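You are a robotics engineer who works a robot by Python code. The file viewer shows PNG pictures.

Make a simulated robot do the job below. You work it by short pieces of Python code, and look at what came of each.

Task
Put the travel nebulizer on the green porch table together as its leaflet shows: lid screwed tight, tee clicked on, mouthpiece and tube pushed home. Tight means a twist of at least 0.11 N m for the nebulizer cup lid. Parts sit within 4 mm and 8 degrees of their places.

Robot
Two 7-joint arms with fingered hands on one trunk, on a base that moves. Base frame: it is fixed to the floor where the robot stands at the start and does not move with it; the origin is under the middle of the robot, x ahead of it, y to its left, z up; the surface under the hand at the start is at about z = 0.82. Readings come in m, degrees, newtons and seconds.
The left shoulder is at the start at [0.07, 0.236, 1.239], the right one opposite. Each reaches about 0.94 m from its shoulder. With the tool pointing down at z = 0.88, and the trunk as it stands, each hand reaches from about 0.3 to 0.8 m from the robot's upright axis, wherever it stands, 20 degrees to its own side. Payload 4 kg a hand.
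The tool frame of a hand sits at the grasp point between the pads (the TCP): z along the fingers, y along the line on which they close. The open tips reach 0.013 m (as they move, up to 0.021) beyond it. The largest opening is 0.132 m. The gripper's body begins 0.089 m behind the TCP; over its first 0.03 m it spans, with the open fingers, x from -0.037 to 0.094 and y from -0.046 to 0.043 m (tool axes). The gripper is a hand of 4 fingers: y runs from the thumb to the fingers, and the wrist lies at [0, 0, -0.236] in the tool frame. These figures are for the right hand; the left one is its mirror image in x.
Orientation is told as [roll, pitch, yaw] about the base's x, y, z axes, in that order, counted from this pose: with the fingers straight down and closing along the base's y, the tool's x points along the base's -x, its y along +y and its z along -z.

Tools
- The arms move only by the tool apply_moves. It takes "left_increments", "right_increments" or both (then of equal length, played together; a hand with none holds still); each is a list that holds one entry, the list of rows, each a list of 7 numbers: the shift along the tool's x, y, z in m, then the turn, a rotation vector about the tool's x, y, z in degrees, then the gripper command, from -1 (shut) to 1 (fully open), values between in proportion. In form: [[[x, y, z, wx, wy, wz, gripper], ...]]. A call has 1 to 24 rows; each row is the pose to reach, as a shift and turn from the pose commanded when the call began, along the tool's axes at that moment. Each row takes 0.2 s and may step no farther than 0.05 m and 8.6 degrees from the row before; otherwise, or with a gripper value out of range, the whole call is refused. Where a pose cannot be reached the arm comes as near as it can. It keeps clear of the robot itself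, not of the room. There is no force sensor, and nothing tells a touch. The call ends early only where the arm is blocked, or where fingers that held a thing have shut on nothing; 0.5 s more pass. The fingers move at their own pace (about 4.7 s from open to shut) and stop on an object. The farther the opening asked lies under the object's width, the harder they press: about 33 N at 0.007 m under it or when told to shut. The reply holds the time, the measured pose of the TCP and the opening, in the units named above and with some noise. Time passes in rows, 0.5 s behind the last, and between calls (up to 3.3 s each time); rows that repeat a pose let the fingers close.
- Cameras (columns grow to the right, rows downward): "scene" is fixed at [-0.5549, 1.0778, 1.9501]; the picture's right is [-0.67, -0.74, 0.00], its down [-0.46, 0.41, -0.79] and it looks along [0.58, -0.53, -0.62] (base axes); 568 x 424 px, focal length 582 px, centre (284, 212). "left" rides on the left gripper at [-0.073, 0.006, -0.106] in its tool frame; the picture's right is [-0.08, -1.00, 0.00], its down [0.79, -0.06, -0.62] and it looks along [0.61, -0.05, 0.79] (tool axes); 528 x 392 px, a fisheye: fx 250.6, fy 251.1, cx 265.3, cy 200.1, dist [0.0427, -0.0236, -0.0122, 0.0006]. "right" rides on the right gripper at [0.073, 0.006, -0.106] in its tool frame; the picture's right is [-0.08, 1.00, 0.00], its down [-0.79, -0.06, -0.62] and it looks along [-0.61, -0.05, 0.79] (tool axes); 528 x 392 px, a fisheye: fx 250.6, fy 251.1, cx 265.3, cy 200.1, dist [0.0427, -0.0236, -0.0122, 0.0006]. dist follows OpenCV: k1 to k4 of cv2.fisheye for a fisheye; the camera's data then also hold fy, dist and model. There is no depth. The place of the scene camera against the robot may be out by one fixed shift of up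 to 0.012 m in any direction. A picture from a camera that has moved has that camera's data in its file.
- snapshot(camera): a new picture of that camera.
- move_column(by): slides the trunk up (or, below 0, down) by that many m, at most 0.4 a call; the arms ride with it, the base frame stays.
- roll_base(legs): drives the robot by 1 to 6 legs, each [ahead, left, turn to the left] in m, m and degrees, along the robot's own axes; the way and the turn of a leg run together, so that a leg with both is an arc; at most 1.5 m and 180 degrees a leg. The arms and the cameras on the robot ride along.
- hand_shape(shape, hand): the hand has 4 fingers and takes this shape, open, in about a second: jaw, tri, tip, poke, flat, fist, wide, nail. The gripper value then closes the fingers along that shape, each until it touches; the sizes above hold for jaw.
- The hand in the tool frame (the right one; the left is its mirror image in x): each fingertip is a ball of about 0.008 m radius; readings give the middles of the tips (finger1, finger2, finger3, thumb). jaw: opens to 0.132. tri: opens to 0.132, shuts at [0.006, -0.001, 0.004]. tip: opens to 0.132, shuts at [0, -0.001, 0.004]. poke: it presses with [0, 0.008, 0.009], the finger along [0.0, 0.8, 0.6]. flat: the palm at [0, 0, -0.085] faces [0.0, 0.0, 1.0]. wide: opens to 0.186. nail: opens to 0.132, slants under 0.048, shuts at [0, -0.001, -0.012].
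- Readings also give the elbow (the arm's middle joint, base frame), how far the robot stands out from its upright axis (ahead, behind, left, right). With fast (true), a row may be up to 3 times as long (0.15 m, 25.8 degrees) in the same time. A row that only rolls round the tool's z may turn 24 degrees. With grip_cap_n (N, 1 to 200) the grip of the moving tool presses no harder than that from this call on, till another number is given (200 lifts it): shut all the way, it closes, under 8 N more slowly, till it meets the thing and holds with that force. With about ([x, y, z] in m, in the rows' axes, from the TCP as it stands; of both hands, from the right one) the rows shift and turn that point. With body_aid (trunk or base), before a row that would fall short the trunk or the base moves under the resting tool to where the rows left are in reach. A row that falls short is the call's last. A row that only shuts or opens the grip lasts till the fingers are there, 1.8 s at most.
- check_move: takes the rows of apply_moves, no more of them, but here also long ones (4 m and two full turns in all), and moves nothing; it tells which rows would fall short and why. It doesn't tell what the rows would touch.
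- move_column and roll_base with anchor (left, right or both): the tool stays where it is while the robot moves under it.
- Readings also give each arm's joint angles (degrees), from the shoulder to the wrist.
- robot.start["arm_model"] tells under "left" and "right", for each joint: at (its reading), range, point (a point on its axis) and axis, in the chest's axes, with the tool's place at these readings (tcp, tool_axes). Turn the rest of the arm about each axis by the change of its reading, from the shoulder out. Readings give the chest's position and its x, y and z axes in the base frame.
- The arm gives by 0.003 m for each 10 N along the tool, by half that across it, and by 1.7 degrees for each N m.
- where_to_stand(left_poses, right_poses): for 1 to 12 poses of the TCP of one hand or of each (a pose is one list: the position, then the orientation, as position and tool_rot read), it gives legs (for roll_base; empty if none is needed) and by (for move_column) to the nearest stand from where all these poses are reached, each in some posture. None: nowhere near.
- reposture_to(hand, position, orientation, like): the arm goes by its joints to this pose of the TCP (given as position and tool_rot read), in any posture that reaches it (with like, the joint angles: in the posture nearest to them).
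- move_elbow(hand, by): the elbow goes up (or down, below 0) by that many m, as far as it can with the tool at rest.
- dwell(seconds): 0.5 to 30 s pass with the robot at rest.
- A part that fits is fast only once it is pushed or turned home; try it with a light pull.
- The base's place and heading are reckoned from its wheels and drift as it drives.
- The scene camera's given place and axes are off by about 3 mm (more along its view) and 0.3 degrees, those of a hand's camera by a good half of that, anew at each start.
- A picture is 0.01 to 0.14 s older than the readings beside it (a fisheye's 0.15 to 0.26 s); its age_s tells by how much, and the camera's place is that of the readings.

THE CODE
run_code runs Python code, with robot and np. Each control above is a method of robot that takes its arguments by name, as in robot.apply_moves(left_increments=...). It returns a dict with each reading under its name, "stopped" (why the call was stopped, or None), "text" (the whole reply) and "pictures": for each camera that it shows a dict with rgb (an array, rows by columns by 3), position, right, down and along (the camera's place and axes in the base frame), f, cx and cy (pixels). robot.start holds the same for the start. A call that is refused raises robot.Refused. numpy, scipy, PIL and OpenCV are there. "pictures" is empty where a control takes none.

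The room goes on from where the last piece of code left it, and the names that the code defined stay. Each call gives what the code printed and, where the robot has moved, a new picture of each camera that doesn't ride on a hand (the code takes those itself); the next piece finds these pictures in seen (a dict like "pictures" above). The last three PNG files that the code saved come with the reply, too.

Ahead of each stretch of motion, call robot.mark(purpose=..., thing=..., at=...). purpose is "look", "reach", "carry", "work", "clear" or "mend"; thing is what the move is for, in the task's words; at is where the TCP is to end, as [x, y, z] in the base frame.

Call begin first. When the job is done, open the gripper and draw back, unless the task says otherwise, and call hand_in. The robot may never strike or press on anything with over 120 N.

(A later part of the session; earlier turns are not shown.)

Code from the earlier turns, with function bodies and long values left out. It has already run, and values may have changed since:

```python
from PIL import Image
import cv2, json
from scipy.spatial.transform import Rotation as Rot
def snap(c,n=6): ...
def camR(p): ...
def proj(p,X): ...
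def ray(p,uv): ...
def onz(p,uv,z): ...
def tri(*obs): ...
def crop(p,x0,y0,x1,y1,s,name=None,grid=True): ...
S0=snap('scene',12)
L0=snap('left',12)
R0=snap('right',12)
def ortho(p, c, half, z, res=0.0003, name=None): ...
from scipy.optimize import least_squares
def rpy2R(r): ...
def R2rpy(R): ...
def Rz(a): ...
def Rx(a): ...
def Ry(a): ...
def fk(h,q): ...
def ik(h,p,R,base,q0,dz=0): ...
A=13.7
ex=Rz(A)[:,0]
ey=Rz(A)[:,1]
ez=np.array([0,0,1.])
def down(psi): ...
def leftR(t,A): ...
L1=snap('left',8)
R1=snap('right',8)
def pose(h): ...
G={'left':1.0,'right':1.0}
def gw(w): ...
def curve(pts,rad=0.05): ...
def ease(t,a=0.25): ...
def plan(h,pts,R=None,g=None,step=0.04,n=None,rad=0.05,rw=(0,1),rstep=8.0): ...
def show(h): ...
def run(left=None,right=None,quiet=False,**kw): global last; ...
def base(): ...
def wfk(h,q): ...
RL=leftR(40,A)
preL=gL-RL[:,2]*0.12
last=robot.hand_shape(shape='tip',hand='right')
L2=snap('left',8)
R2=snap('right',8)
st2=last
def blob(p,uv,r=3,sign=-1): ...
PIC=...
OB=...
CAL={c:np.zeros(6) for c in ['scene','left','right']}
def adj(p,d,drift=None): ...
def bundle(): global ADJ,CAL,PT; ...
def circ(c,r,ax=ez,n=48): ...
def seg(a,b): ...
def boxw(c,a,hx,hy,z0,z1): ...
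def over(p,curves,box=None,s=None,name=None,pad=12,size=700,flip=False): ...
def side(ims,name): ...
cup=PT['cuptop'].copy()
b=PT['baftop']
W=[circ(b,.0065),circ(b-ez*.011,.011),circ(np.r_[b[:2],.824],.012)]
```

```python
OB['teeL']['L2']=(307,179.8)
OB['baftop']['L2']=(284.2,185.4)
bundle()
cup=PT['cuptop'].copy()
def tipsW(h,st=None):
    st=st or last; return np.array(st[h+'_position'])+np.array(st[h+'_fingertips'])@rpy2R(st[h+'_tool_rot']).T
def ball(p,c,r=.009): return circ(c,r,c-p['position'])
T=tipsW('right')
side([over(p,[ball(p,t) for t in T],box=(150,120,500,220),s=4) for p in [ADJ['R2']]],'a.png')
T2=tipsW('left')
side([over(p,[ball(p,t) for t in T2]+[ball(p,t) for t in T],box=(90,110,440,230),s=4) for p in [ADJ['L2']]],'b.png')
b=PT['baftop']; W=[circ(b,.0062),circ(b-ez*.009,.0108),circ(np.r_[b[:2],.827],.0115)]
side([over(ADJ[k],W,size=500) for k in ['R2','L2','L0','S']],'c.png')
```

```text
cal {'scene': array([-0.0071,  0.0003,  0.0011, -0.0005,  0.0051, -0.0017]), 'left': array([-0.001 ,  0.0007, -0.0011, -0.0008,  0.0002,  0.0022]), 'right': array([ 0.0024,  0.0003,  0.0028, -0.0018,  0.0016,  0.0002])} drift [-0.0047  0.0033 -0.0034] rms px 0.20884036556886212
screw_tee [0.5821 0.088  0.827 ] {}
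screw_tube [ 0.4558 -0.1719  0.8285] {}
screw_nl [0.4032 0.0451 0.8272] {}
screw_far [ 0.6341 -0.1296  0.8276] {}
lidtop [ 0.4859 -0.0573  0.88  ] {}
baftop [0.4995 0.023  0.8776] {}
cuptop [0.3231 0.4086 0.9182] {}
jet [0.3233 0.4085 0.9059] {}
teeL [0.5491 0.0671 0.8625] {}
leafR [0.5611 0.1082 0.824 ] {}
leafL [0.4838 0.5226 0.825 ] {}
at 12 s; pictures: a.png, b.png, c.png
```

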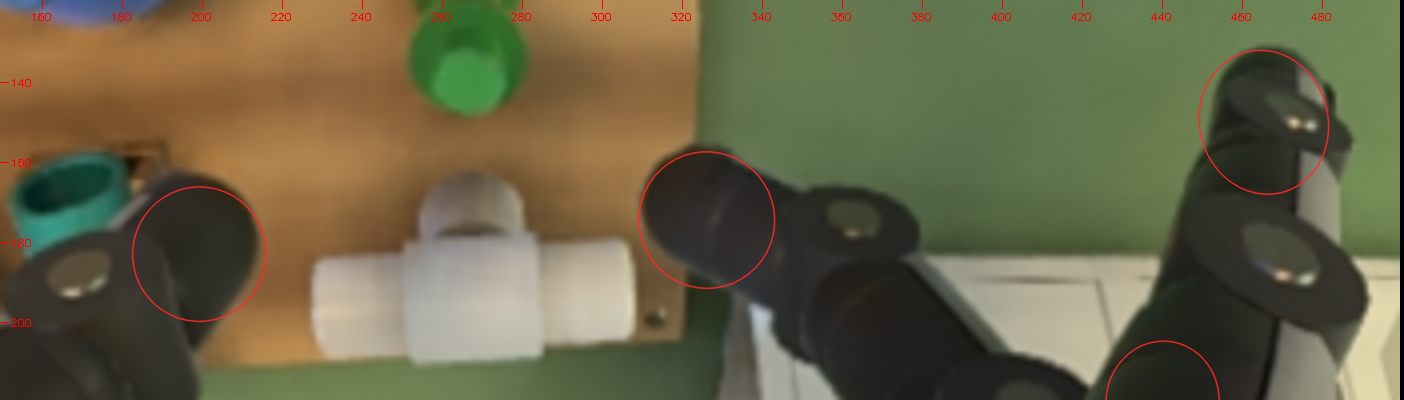

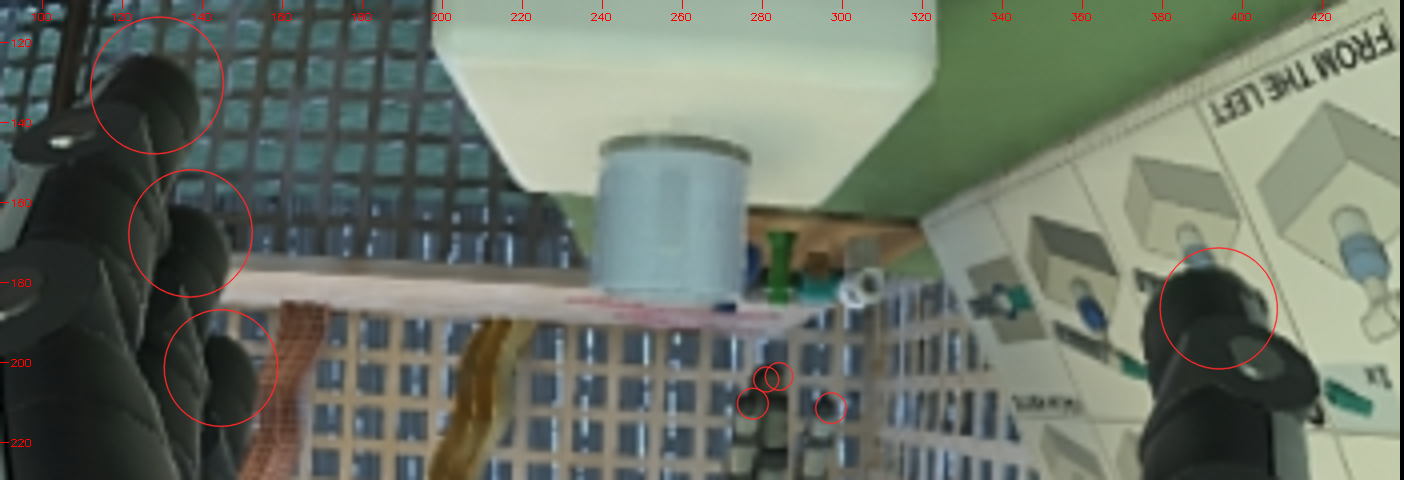

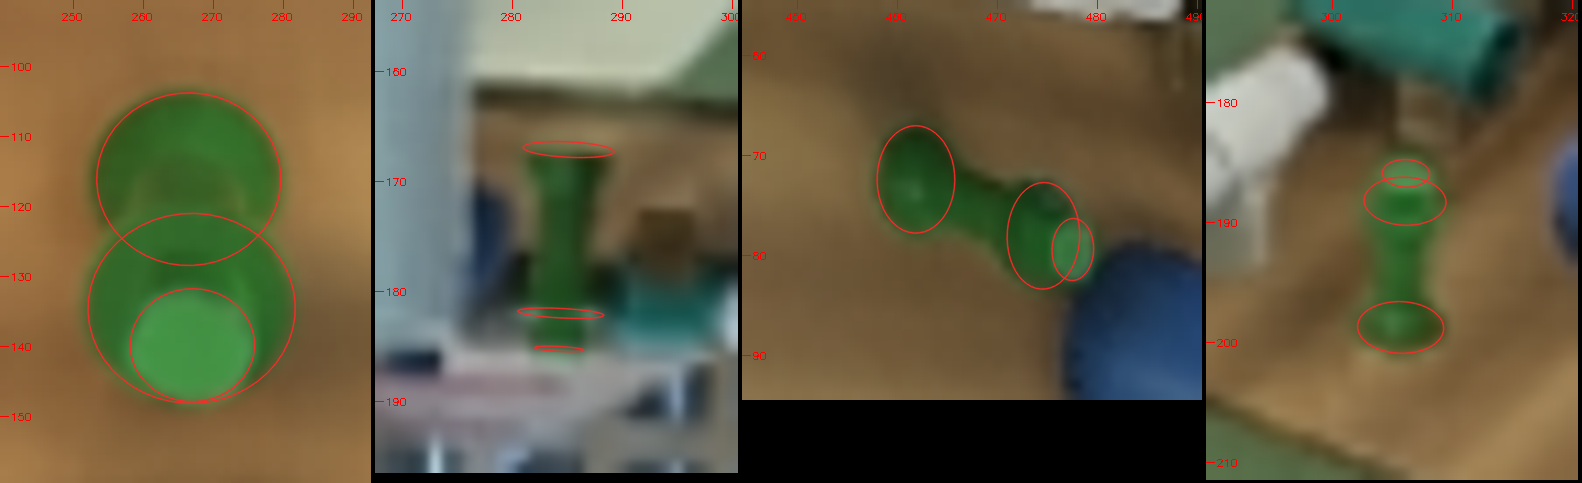

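```python
from scipy.ndimage import map_coordinates
def radial_edges(p,c,angs,r0,r1):
    g=p['rgb'].astype(float).mean(2); out=[]
    for a in np.radians(angs):
        rr=np.arange(r0,r1,.1); u=c[0]+rr*np.cos(a); v=c[1]-rr*np.sin(a)
        s=map_coordinates(g,[v,u],order=3); i=np.argmax(np.gradient(s)); out.append((u[i],v[i]))
    return np.array(out)
def toolcam(p,st,h):
    R=rpy2R(st[h+'_tool_rot']); q=dict(p); q['position']=R.T@(p['position']-st[h+'_position'])
    for k in ['right','down','along']: q[k]=R.T@p[k]
    return q
TC={'left':toolcam(L2,st2,'left'),'right':toolcam(R2,st2,'right')}
for h in TC: print({k:TC[h][k] for k in ['position','right','down','along']})
print(toolcam(R0,robot.start,'right')['position'])
TE=[('left',np.array([-.0232,.0739,.0052]),radial_edges(L1,(125,139),range(0,141,20),11,19),L1),
('left',np.array([0,-.0757,.0042]),radial_edges(L1,(390,190),range(60,201,20),10,18),L1),
('left',np.array([0,.0739,.0052]),radial_edges(L1,(134,175),range(-20,61,20),10,18),L1),
('right',np.array([0,.0334,.0052]),radial_edges(R2,(326,171),range(60,221,20),12,20),R2),
('right',np.array([0,-.0343,.0042]),radial_edges(R2,(198,178),range(-20,121,20),12,20),R2),
('right',np.array([.0232,.103,-.0131]),radial_edges(R2,(467,146),range(60,161,20),11,19),R2),
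('right',np.array([.0232,.0737,.0052]),radial_edges(R1,(405,129),range(80,201,20),11,19),R1)]
ims=[]
for h,c,e,p in TE:
    q=adj(TC[h],CAL[h]); print(h,[round(np.linalg.norm(np.cross(ray(q,uv),c-q['position']))*1000,1) for uv in e])
    m=e.mean(0).astype(int); a=crop(p,m[0]-25,m[1]-20,m[0]+25,m[1]+35,4)
    for uv in e: cv2.circle(a,tuple(((uv-m+[25,20]+.5)*4).astype(int).tolist()),2,(255,0,0),-1)
    ims.append(a)
side(ims,'a.png')
TR=[(h,c,np.array([camR(TC[h]).T@ray(TC[h],uv) for uv in e])) for h,c,e,p in TE]
def bundle():
    global CAL,PT,ADJ
    names=list(OB); pn=list(PIC); X0=np.array([tri(*[(PIC[k][0],uv) for k,uv in OB[n].items()])[0] for n in names])
    sig=np.r_[[.008]*3,[.006]*3,([.002]*3+[.0035]*3)*2,.006,.006,.01,([.0004]*3+[.0017]*3)*len(pn),.0005]
    def cams(x):
        y=x[:len(sig)]*sig; c={'scene':y[:6],'left':y[6:12],'right':y[12:18]}
        return c,{k:adj(PIC[k][0],c[PIC[k][1]]+y[21+6*i:27+6*i],y[18:21] if PIC[k][2]==0 else None) for i,k in enumerate(pn)},y
    def tipres(c,y):
        out=[]
        for h,cc,d in TR:
            q=adj(TC[h],c[h]); out.append(np.linalg.norm(np.cross(d@camR(q).T,cc-q['position']),axis=1)-.0082-y[-1])
        return out
    def f(x):
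        c,C,y=cams(x); X=X0+x[len(sig):].reshape(-1,3)*.001; res=[x[:len(sig)]]
        for k in pn:
            ii=[i for i,n in enumerate(names) if k in OB[n]]
            if ii: res.append(((proj(C[k],X[ii])-np.array([OB[names[i]][k] for i in ii]))/0.35).ravel())
        return np.concatenate(res+[t/.0007 for t in tipres(c,y)])
    s=least_squares(f,np.zeros(len(sig)+X0.size)); CAL,ADJ,y=cams(s.x); X=X0+s.x[len(sig):].reshape(-1,3)*.001
    PT=dict(zip(names,X)); print('cal',CAL,'drift',y[18:21],'r',y[-1],'rms',np.std(s.fun[len(sig):])); print([np.round(t*1000,1) for t in tipres(CAL,y)])
    for n in names: print(n,PT[n],{k:tuple(np.round(proj(ADJ[k],PT[n])-uv,1).tolist()) for k,uv in OB[n].items() if np.abs(proj(ADJ[k],PT[n])-uv).max()>.7})
bundle()
```

```text
{'position': array([-0.0714,  0.0053, -0.1069]), 'right': array([-0.0776, -0.997 ,  0.0007]), 'down': array([ 0.7847, -0.0617, -0.6168]), 'along': array([ 0.615 , -0.0472,  0.7871])}
{'position': array([ 0.0732,  0.004 , -0.107 ]), 'right': array([-0.0769,  0.9971,  0.0006]), 'down': array([-0.7853, -0.0602, -0.6161]), 'along': array([-0.6142, -0.0479,  0.7876])}
[ 0.074   0.0046 -0.1054]
left [np.float64(7.5), np.float64(6.1), np.float64(4.6), np.float64(3.6), np.float64(3.6), np.float64(4.9), np.float64(5.8), np.float64(7.1)]
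left [np.float64(5.2), np.float64(6.0), np.float64(6.8), np.float64(8.3), np.float64(9.5), np.float64(10.8), np.float64(11.6), np.float64(12.1)]
left [np.float64(7.7), np.float64(6.9), np.float64(6.1), np.float64(4.7), np.float64(4.1)]
right [np.float64(8.0), np.float64(9.5), np.float64(9.7), np.float64(9.5), np.float64(9.5), np.float64(9.4), np.float64(9.1), np.float64(8.5), np.float64(7.6)]
right [np.float64(7.5), np.float64(8.0), np.float64(8.8), np.float64(9.4), np.float64(9.9), np.float64(10.6), np.float64(11.3), np.float64(11.0)]
right [np.float64(9.7), np.float64(9.5), np.float64(9.3), np.float64(8.9), np.float64(8.3), np.float64(7.9)]
right [np.float64(9.8), np.float64(9.6), np.float64(9.3), np.float64(8.9), np.float64(8.6), np.float64(7.8), np.float64(7.3)]
cal {'scene': array([-0.0068,  0.0002,  0.0003, -0.0001,  0.0047, -0.0031]), 'left': array([ 0.002 , -0.0027, -0.0028, -0.0036, -0.0026,  0.0036]), 'right': array([ 0.003 ,  0.0018,  0.0041, -0.0024,  0.0013, -0.0035])} drift [-0.0045  0.0046 -0.0034] r -0.00015913078187538646 rms 0.7245256205534326
[array([-0.2, -0.2, -0.2, -0.4, -0.7, -0.7, -1.5, -1.5]), array([1.1, 1. , 0.4, 0.5, 0.3, 0.4, 0.3, 0.1]), array([-1.1, -0.6, -0.1, -0.4, -0.3]), array([-1.4, -0.1, -0. , -0.1,  0.2,  0.5,  0.7,  0.7,  0.3]), array([0.5, 0.3, 0.4, 0.4, 0.4, 0.7, 1.2, 0.9]), array([ 0. , -0.1, -0.2, -0.3, -0.4, -0.3]), array([ 0. , -0.1, -0.2, -0.2, -0. , -0.2, -0.2])]
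screw_tee [0.5839 0.0883 0.827 ] {}
screw_tube [ 0.4583 -0.1722  0.828 ] {}
screw_nl [0.4053 0.0452 0.8269] {}
screw_far [ 0.6366 -0.1291  0.8278] {}
lidtop [ 0.4882 -0.057   0.8796] {}
baftop [0.5015 0.0235 0.8775] {}
cuptop [0.3255 0.408  0.9161] {}
jet [0.3258 0.408  0.9043] {}
teeL [0.5509 0.0675 0.8625] {'L2': (0.7, 0.1)}
leafR [0.563  0.1084 0.8238] {}
leafL [0.4873 0.5228 0.8221] {'L0': (-0.7, -0.6)}
at 12 s; pictures: a.png
```

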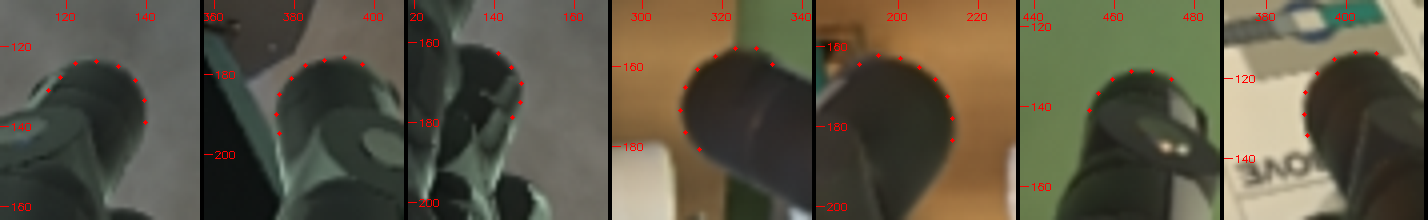

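```python
cup=PT['cuptop'].copy(); gL=cup+ey*0.052; gL[2]=0.855
gB=np.array([0.501,0.0238,0.8812])
LOG={'left':[toolcam(L0,robot.start,'left'),toolcam(L2,st2,'left')],'right':[toolcam(R0,robot.start,'right'),toolcam(R2,st2,'right')]}
def look(n=6):
    global Lr,Rr,Lc,Rc
    Lr=snap('left',n); Rr=snap('right',n); Lc=adj(Lr,CAL['left']); Rc=adj(Rr,CAL['right'])
    LOG['left'].append(toolcam(Lr,last,'left')); LOG['right'].append(toolcam(Rr,last,'right'))
    return Lr,Rr
robot.mark(purpose='reach',thing='baffle (right hand) and compressor (left hand)',at=gB.tolist())
run(left=plan('left',[gL],RL,n=8),right=plan('right',[gB],down(A),gw(0.03),n=8))
L3,R3=look(); st3=last
for h in LOG: print(np.array([l['position'] for l in LOG[h]]))
b=PT['baftop']; W=[circ(b,.0062),circ(b-ez*.009,.0108),circ(np.r_[b[:2],.827],.0115)]
T=tipsW('right'); print(T)
over(Rc,W+[ball(Rc,T[1],.008),ball(Rc,T[3],.008),seg(T[1],T[3])],name='a.png',size=1000)
crop(Lc,0,0,528,392,2,'b.png');crop(Rc,0,0,528,392,2,'c.png')
```

```text
left [0.3112, 0.4617, 0.8577] [0.1, 49.8, 103.7] w 0.132 q [-65.9, 146.7, 7.0, 110.6, 27.9, 18.8, -15.9]
   tips [[-0.0232, 0.0741, 0.0055], [-0.0005, 0.0736, 0.0055], [0.0234, 0.0738, 0.005], [0.0007, -0.0761, 0.005]]
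right [0.5012, 0.0221, 0.8815] [-0.2, 0.0, 13.8] w 0.0302 q [107.2, 42.0, -127.5, 85.4, -65.3, 14.3, 37.9]
   tips [[0.0226, 0.1005, -0.0094], [0.0001, 0.0232, 0.0044], [-0.0227, 0.1011, -0.0098], [0.0, -0.0243, 0.0039]]
[[-0.0732  0.0045 -0.1066]
 [-0.0714  0.0053 -0.1069]
 [-0.0731  0.0052 -0.1068]]
[[ 0.074   0.0046 -0.1054]
 [ 0.0732  0.004  -0.107 ]
 [ 0.0737  0.005  -0.106 ]]
[[ 0.4553  0.1143  0.8905]
 [ 0.4956  0.0446  0.877 ]
 [ 0.4991  0.1257  0.8909]
 [ 0.507  -0.0015  0.8777]]
at 14 s; pictures: scene, a.png, b.png, c.png
```

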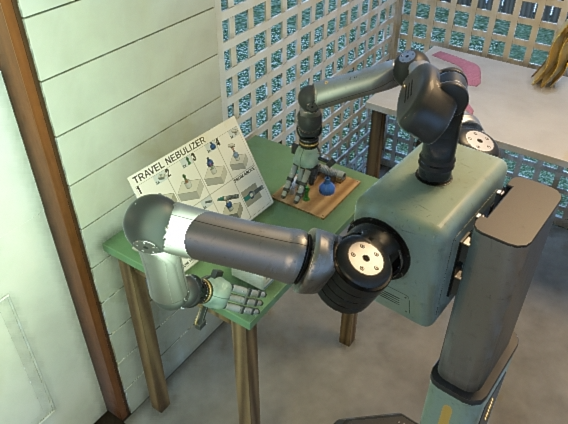

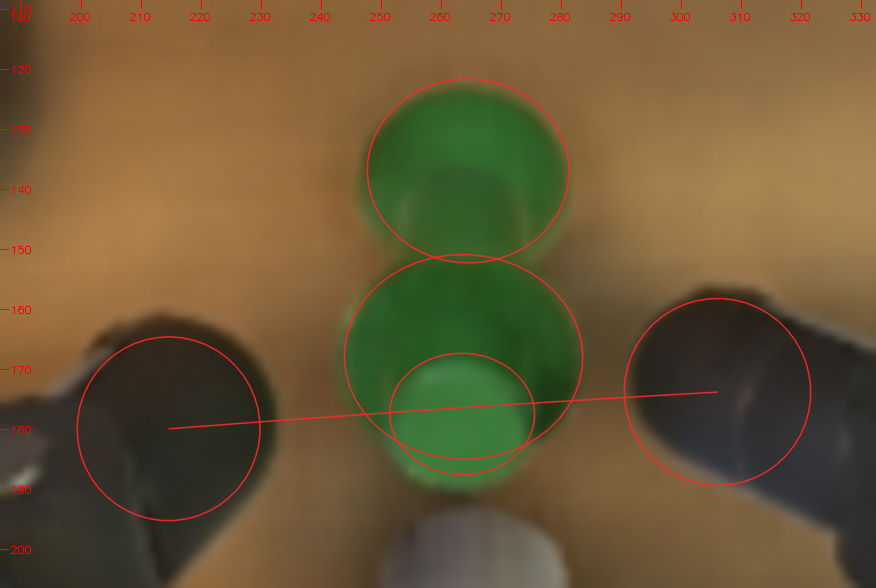

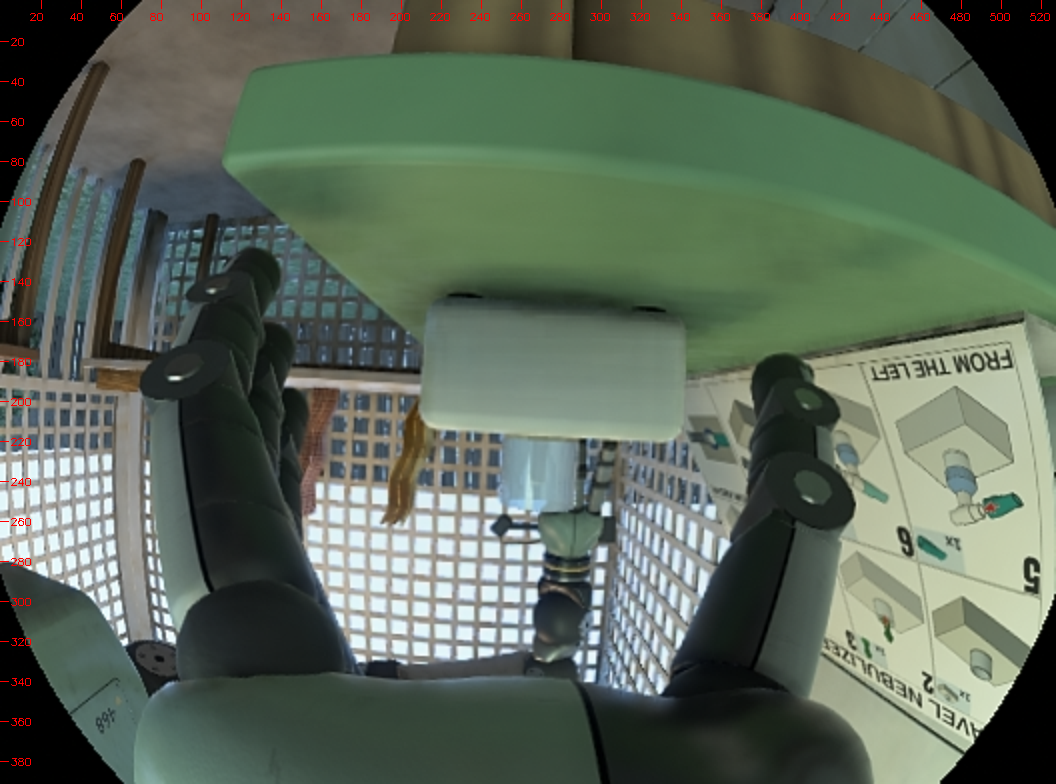

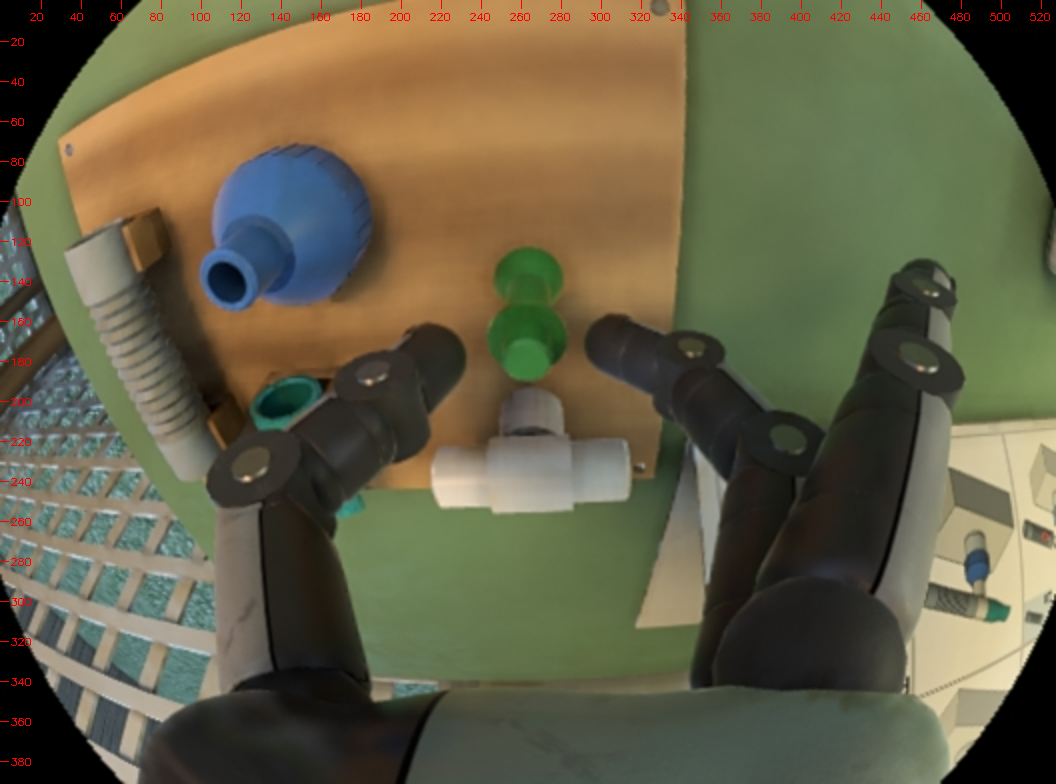

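```python
crop(L3,200,135,350,270,7,'a.png')
crop(R3,20,55,200,265,5,'b.png')
crop(R3,205,110,345,265,6,'c.png')
print(blob(R3,(33.7,74.5),4),blob(R3,(113,138),12),blob(R3,(319,233.5),4))
```

```text
(np.float64(31.8), np.float64(75.6)) (np.float64(113.4), np.float64(139.4)) (np.float64(318.3), np.float64(234.3))
at 14 s; pictures: a.png, b.png, c.png
```

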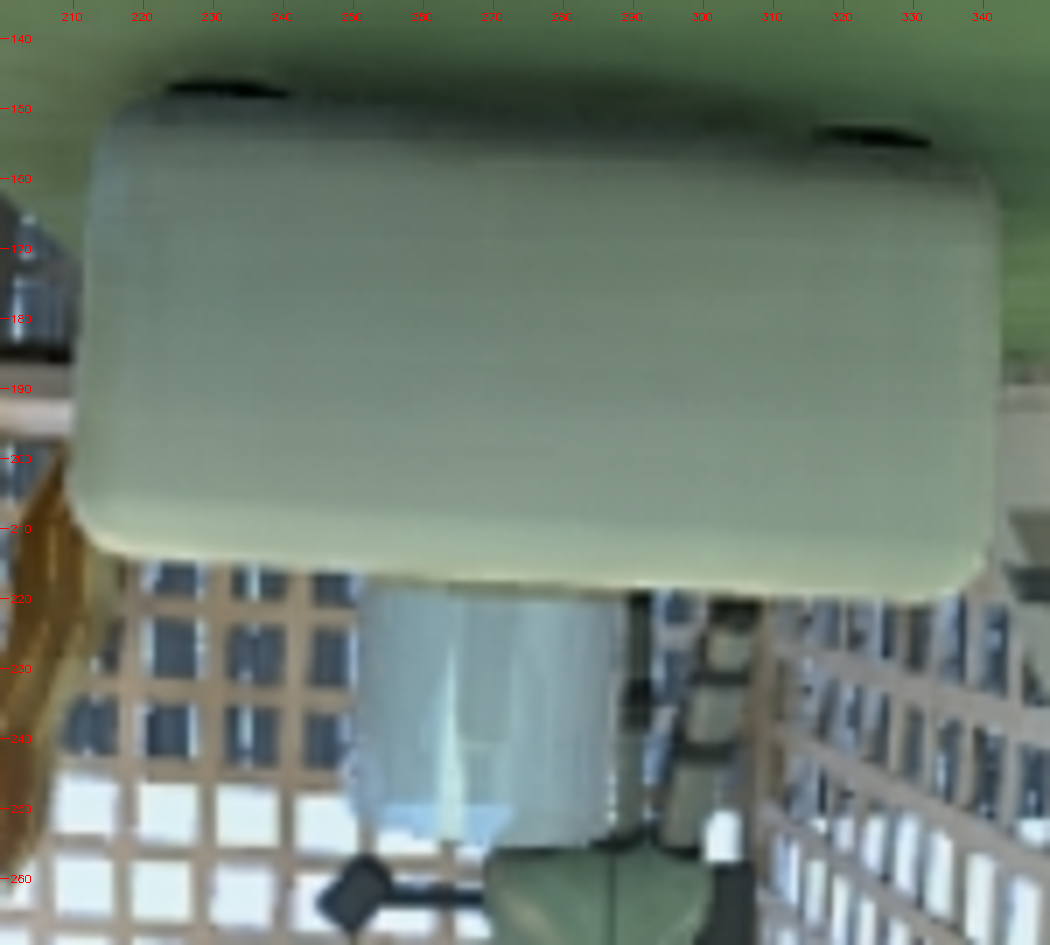

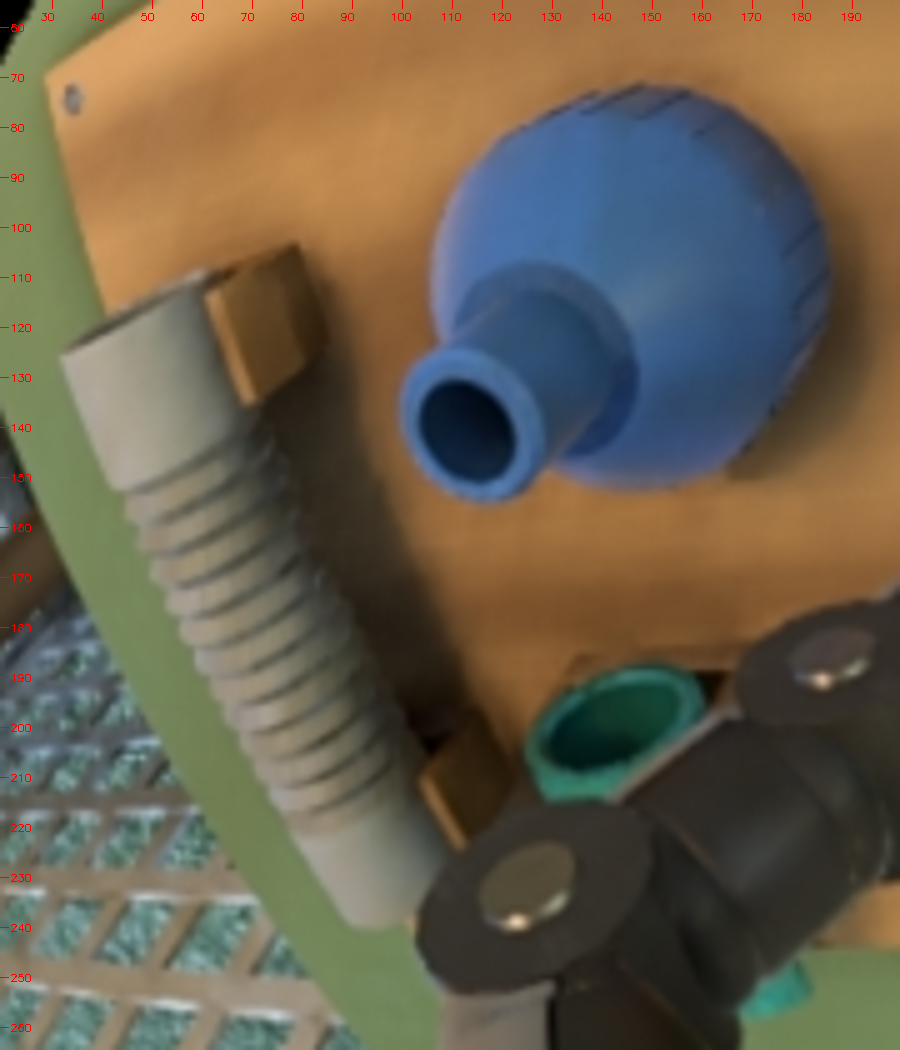

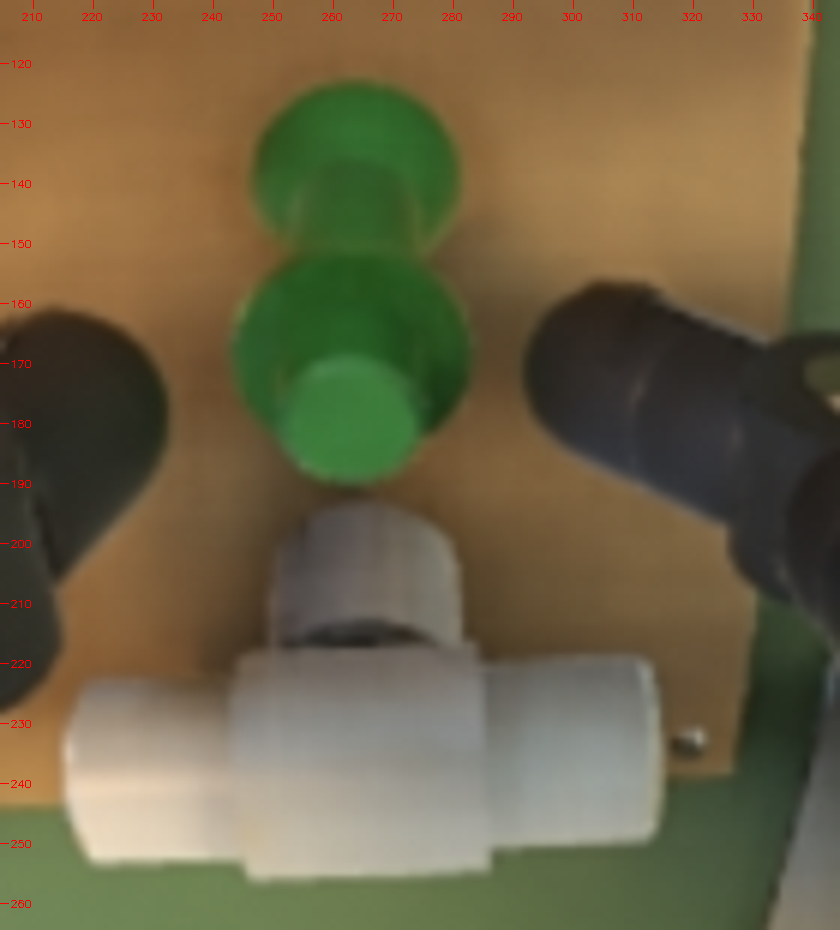

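```python
PIC['R3']=(R3,'right',1); PIC['L3']=(L3,'left',1)
OB['screw_tee']['R3']=(319.3,233.2); OB['screw_tube']['R3']=(34.2,74.5); OB['screw_nl']['R3']=(329.7,3); OB['lidtop']['R3']=(113.2,140.8); OB['baftop']['R3']=(262.8,179.3)
OB['cuptop']['L3']=(268.2,252.3); OB['leafL']['L3']=(511.5,156)
e=radial_edges(R3,(308,172),range(80,241,20),12,20); TR.append(('right',np.array([0,.0232,.0046]),np.array([camR(TC['right']).T@ray(TC['right'],uv) for uv in e])))
e=radial_edges(R3,(216,178),range(-40,121,20),12,20); TR.append(('right',np.array([0,-.0243,.004]),np.array([camR(TC['right']).T@ray(TC['right'],uv) for uv in e])))
for h in TC:
    for k in ['position','right','down','along']: TC[h][k]=np.mean([l[k] for l in LOG[h]],0)
TC['right']['position']=np.array([.0733,.0055,-.1063]); TC['left']['position']=np.array([-.0733,.0055,-.1063])
bundle()
def tcp_from_cam(p,h):
    R=camR(p)@camR(TC[h]).T; return p['position']-R@TC[h]['position'],R
for p,h in [(R2,'right'),(R3,'right'),(L2,'left'),(L3,'left')]:
    t,R=tcp_from_cam(p,h); print(h,t,R2rpy(R))
cup=PT['cuptop'].copy()
W=boxw(cup,13.7,.055,.075,.825,.875)+[circ(cup,.02),circ(np.r_[cup[:2],.875],.02)]
side([over(ADJ[k],W) for k in ['L2','L3']],'b.png')
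t,R=pose('right'); print('knob in tool',R.T@(PT['baftop']-t))
t,R=pose('left'); print('cup in tool',R.T@(cup-t)); print(tipsW('left'))
```

```text
cal {'scene': array([ 0.0007,  0.0072, -0.0001,  0.003 ,  0.0009, -0.0032]), 'left': array([ 0.0019, -0.0015, -0.0032, -0.0065, -0.0023,  0.0021]), 'right': array([ 0.0012,  0.002 ,  0.004 , -0.0052,  0.003 , -0.0025])} drift [-0.0017  0.0048 -0.0089] r -6.236073189412521e-05 rms 1.4774745713278277
[array([-1. , -0.8, -0.6, -0.5, -0.5, -0.2, -0.8, -0.8]), array([ 1.6,  1.4,  0.8,  0.7,  0.3,  0.3, -0. , -0.3]), array([-1.9, -1.3, -0.7, -0.8, -0.5]), array([-1.8, -0.5, -0.3, -0.2,  0.2,  0.6,  0.9,  0.9,  0.5]), array([0.3, 0.1, 0.1, 0.1, 0.1, 0.4, 1. , 0.7]), array([-0.3, -0.4, -0.3, -0.3, -0.3, -0.1]), array([-0.3, -0.3, -0.2, -0.2,  0.2,  0.1,  0.2]), array([-0.1, -0.1, -0.2, -0. ,  0.1,  0.2,  0.1, -0.3, -0.4]), array([0.8, 0.7, 0.3, 0.2, 0.1, 0.3, 0.4, 1. , 1.6])]
screw_tee [0.5866 0.0866 0.827 ] {}
screw_tube [ 0.4606 -0.1741  0.8278] {}
screw_nl [0.4076 0.0436 0.8266] {}
screw_far [ 0.6387 -0.1312  0.8285] {}
lidtop [ 0.4905 -0.0591  0.8793] {}
baftop [0.5043 0.0214 0.8765] {}
cuptop [0.33   0.4044 0.9113] {'L0': (1.3, -1.1), 'L1': (0.1, -1.0), 'L2': (1.7, -3.1), 'L3': (-2.0, 2.6)}
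jet [0.329  0.4062 0.902 ] {}
teeL [0.554  0.0657 0.862 ] {}
leafR [0.5664 0.1063 0.8231] {'L0': (-0.7, -0.1)}
leafL [0.4917 0.5205 0.8224] {'L2': (-1.2, 1.6), 'L3': (0.8, -1.1)}
right [0.4986 0.0187 0.9346] [ 0.1405  0.1397 13.4754]
right [0.5011 0.0214 0.8813] [-0.286  -0.0367 13.872 ]
left [0.2941 0.5442 0.9324] [ -0.3277  49.9928 103.4748]
left [0.3114 0.462  0.8586] [  0.1241  49.9746 103.7383]
knob in tool [-0.0028 -0.0014  0.0051]
cup in tool [ 0.0798 -0.0047  0.0113]
[[0.2366 0.4547 0.8365]
 [0.2406 0.4406 0.8539]
 [0.2439 0.4259 0.8724]
 [0.3862 0.4755 0.8549]]
at 14 s; pictures: b.png
```

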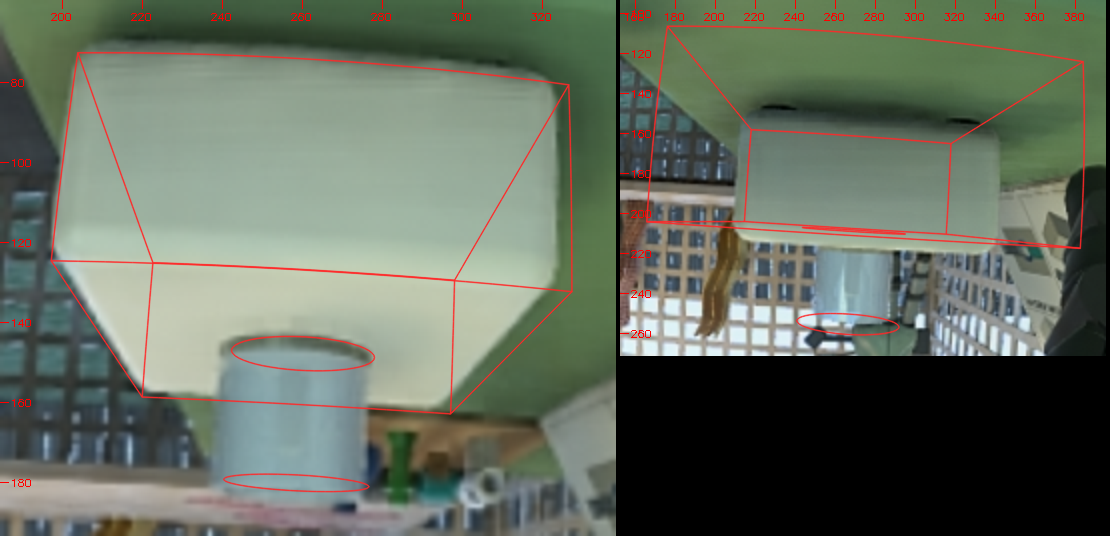

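```python
del OB['cuptop']['L3']
bundle()
S3=snap('scene',10); Sc=adj(S3,CAL['scene'])
side([crop(S0,190,220,320,335,6),crop(S3,190,220,320,335,6)],'a.png')
p=ADJ['L3']
print('cup top',onz(p,(268.2,252.3),PT['cuptop'][2]))
print('feet',onz(p,(232,146.3),.822),onz(p,(324,153),.822))
print('table corner',onz(p,(111,80),.822),onz(ADJ['L2'],(178,51),.822),onz(ADJ['S'],(249,323),.822))
for uv in [(210.5,190),(342.7,190),(250.6,225),(288.6,227)]:
    d=ray(p,uv); print(uv,np.degrees(np.arctan2(d@ex,-d@ey)))
print(p['position']); print(last['text'])
crop(R3,488,80,528,160,8,'b.png')
```

```text
cal {'scene': array([-0.0059, -0.0003, -0.001 , -0.    ,  0.0047, -0.0041]), 'left': array([ 0.0018, -0.0008, -0.0022, -0.0017, -0.0003,  0.0029]), 'right': array([ 0.0014,  0.0021,  0.0037, -0.0044,  0.002 , -0.0041])} drift [-0.0035  0.0046 -0.0034] r -2.5157872521647604e-05 rms 0.7476569961581945
[array([-0.4, -0.3, -0.3, -0.4, -0.7, -0.7, -1.5, -1.5]), array([ 1.3,  1.2,  0.6,  0.6,  0.3,  0.3,  0.1, -0.2]), array([-1.3, -0.7, -0.2, -0.4, -0.3]), array([-1.7, -0.4, -0.2, -0.2,  0.2,  0.5,  0.7,  0.7,  0.3]), array([0.2, 0. , 0.1, 0.1, 0.1, 0.4, 1. , 0.7]), array([-0.1, -0.2, -0.2, -0.3, -0.4, -0.2]), array([-0.1, -0.2, -0.2, -0.2,  0. , -0.1, -0.1]), array([-0. , -0.1, -0.2, -0.1,  0. ,  0.1, -0.1, -0.5, -0.5]), array([0.8, 0.7, 0.3, 0.2, 0.1, 0.3, 0.4, 1. , 1.6])]
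screw_tee [0.5854 0.0872 0.8269] {}
screw_tube [ 0.4599 -0.1738  0.8282] {}
screw_nl [0.4065 0.0439 0.8269] {}
screw_far [ 0.6382 -0.1305  0.8282] {}
lidtop [ 0.4895 -0.0584  0.8799] {}
baftop [0.5029 0.0219 0.8773] {}
cuptop [0.3258 0.4074 0.917 ] {}
jet [0.3261 0.4074 0.9049] {}
teeL [0.5524 0.0663 0.8625] {'L2': (0.7, 0.3)}
leafR [0.5644 0.1072 0.8235] {}
leafL [0.4876 0.5225 0.8224] {'L0': (-0.7, -0.7)}
cup top [0.3579 0.3347 0.917 ]
feet [0.3043 0.3908 0.822 ] [0.3777 0.409  0.822 ]
table corner [0.2364 0.4913 0.822 ] [0.233  0.4866 0.822 ] [0.2279 0.487  0.822 ]
(210.5, 190) -9.983967886101196
(342.7, 190) 20.178579815077175
(250.6, 225) -0.37476952818620995
(288.6, 227) 8.324363207985765
[0.2769 0.5883 0.8702]
time_s: 13.8
left_position: [0.3112, 0.4617, 0.8577]
left_tool_rot: [0.1, 49.8, 103.7]
left_gripper_width: 0.132
left_shape: jaw
left_fingertips: [[-0.0232, 0.0741, 0.0055], [-0.0005, 0.0736, 0.0055], [0.0234, 0.0738, 0.005], [0.0007, -0.0761, 0.005]]
left_joint angles: [-65.9, 146.7, 7.0, 110.6, 27.9, 18.8, -15.9]
left_elbow: [0.1434, 0.7346, 1.329]
left hand out of reach, approached as far as the arm can: row 8 (row 8: joint 1, 2 at its end (1 is at the shoulder); short by 0.005 m and 0.0 degrees)
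right_position: [0.5012, 0.0221, 0.8815]
right_tool_rot: [-0.2, 0.0, 13.8]
right_gripper_width: 0.0302
right_shape: tip
right_fingertips: [[0.0226, 0.1005, -0.0094], [0.0001, 0.0232, 0.0044], [-0.0227, 0.1011, -0.0098], [0.0, -0.0243, 0.0039]]
right_joint angles: [107.2, 42.0, -127.5, 85.4, -65.3, 14.3, 37.9]
right_elbow: [0.2766, -0.1282, 1.3041]
left joints allow a turn about the tool's z of: [150.0, -180.0]
right joints allow a turn about the tool's z of: [140.0, -210.0]
trunk travel left (down, up): [-0.718, 0.222]
robot x, y, heading: [-0.1303, 0.2597, 9.4]
stands out: [0.639, 0.288, 0.501, 0.533]
chest position: [-0.125, 0.2616, 1.238]
chest axes: [[0.9866, 0.1633, -0.0038], [-0.1633, 0.9866, 0.0], [0.0037, 0.0007, 1.0]]
at 14 s; pictures: a.png, b.png
```

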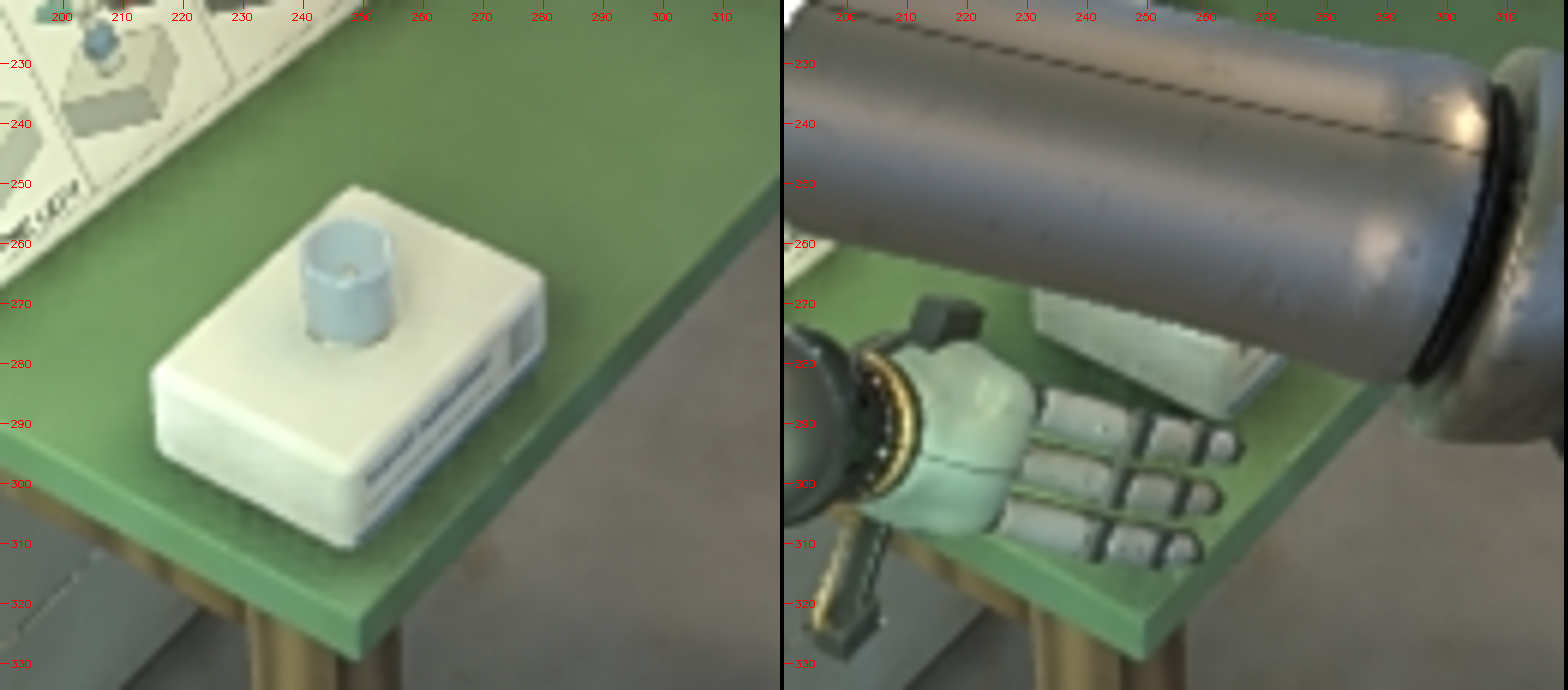

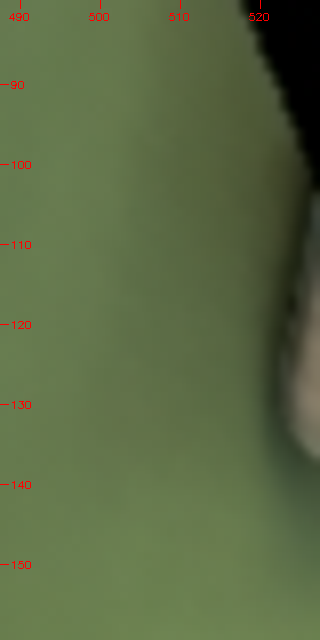

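```python
print(onz(Sc,(262.5,289.3),.823)-onz(Sc,(247.5,311),.823), onz(Sc,(231.3,274.5),.826)-onz(Sc,(215.8,294.5),.826))
cup=np.array([0.3590,0.3305,0.917]); 
W=boxw(cup,13.7,.055,.075,.825,.877)+[circ(cup,.02),circ(np.r_[cup[:2],.877],.02)]
side([over(ADJ['L3'],W),over(Sc,W)],'a.png')
gL=cup+ey*0.05; gL[2]=0.855; preL=gL-RL[:,2]*0.10
qg=ik('left',preL,RL,base(),[45,60,-70,105,-42,20,-50]); print(qg,preL,R2rpy(RL)); print(ik('left',gL,RL,base(),qg[0]))
def lowest(h,q):
    p,R=wfk(h,q); P=np.array([[-.032,.074,.013],[0,-.076,.013],[-.094,0,-.089],[.032,.074,.013]])@R.T+p; return p,P[:,2].min().round(3)
for t in np.linspace(0,1,11): print(*lowest('left',np.array(last['left_joint angles'])*(1-t)+qg[0]*t))
print(robot.check_move(left_increments=[plan('left',[gL],RL)])['text'])
for dz in [-.1,-.15,-.2]: print(dz,ik('left',gL,RL,base(),last['left_joint angles'],dz))
```

```text
[ 0.033 -0.079  0.   ] [ 0.032  -0.0771  0.    ]
(array([ 63.,  63., -76., 112., -46.,  18., -38.]), np.float64(0.0), array([0.02, 0.82, 1.16])) [0.329  0.4535 0.9193] [ -0.   50.  103.7]
(array([ 55.,  50., -76., 105., -43.,   8., -41.]), np.float64(0.0), array([0.07, 0.78, 1.11]))
[0.3101 0.4604 0.86  ] 0.827
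[0.3368 0.5762 0.8883] 0.849
[0.3358 0.6698 0.9152] 0.872
[0.3185 0.7328 0.9286] 0.883
[0.299  0.7607 0.9253] 0.881
[0.2887 0.7541 0.9105] 0.87
[0.2919 0.7172 0.8943] 0.858
[0.305  0.6578 0.8857] 0.854
[0.3199 0.586  0.889 ] 0.859
[0.3284 0.5135 0.9021] 0.872
[0.3268 0.4519 0.9191] 0.886
left hand would fall short: row 1, 2, 3, 4 (row 1: joint 1, 2 at its end (1 is at the shoulder); short by 0.008 m and 0.0 degrees; another posture of the arm reaches the last pose; with body_aid the robot looks for a place from which the rows are in reach)
left fingertips at the last pose, as now bent (base frame): [[0.274, 0.372, 0.837], [0.277, 0.358, 0.854], [0.281, 0.344, 0.872], [0.423, 0.394, 0.855]]
-0.1 (array([-64., 139.,  35., 116.,   0.,  17., -10.]), np.float64(0.0), array([0.12, 0.76, 1.24]))
-0.15 (array([-57., 137.,  37., 118.,  -4.,  20.,  -6.]), np.float64(0.0), array([0.1 , 0.76, 1.21]))
-0.2 (array([-51., 135.,  40., 120.,  -8.,  23.,  -2.]), np.float64(0.0), array([0.08, 0.77, 1.18]))
at 14 s; pictures: scene, a.png
```

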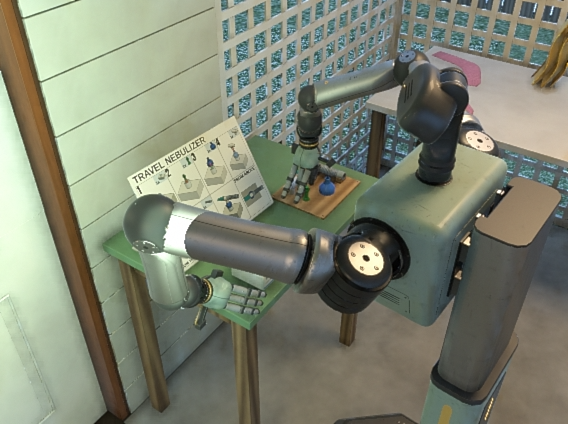

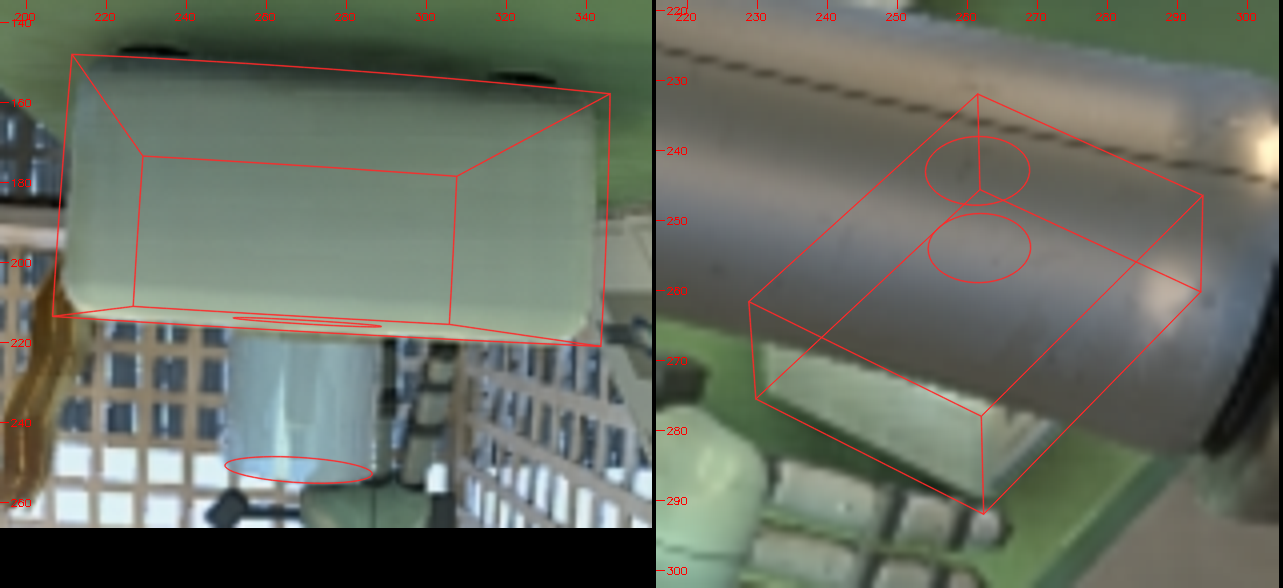

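```python
def run(left=None,right=None,quiet=False,**kw):
    global last
    a={}
    if left is not None: a['left_increments']=[left]
    if right is not None: a['right_increments']=[right]
    last=robot.apply_moves(**a,**kw)
    if last['stopped']: print('STOPPED',last['stopped'])
    for l in last['text'].split('\n'):
        if l.split(':')[0] not in robot.start and 'joints allow' not in l: print('  >>',l)
    for h,rows in [('left',left),('right',right)]:
        if rows is not None:
            G[h]=rows[-1][6]
            if not quiet: show(h)
    return last
robot.mark(purpose='reach',thing='baffle',at=[0.503,0.022,0.8805])
rr=[[-0.0018,0,0.0008,0,0,0,gw(0.03)]]+[[-0.0018,0,0.0008,0,0,0,-1]]*5
run(left=plan('left',[[0.305,0.50,0.94]],RL,n=6),right=rr,grip_cap_n=9)
look()
crop(Rc,190,110,345,265,6,'a.png')
```

```text
left [0.3064, 0.5004, 0.942] [0.2, 49.8, 103.7] w 0.132 q [-49.7, 132.0, 9.8, 116.7, 9.1, 28.5, -19.4]
   tips [[-0.0232, 0.0741, 0.0055], [-0.0005, 0.0736, 0.0055], [0.0234, 0.0738, 0.005], [0.0007, -0.0761, 0.005]]
right [0.5028, 0.0229, 0.8801] [-0.2, 0.0, 13.8] w 0.0099 q [106.8, 41.6, -127.5, 84.6, -65.0, 14.4, 37.7]
   tips [[0.0228, 0.0974, -0.0068], [0.0003, 0.0121, 0.0053], [-0.0233, 0.0973, -0.0068], [-0.0004, -0.0138, 0.003]]
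at 15 s; pictures: scene, a.png
```

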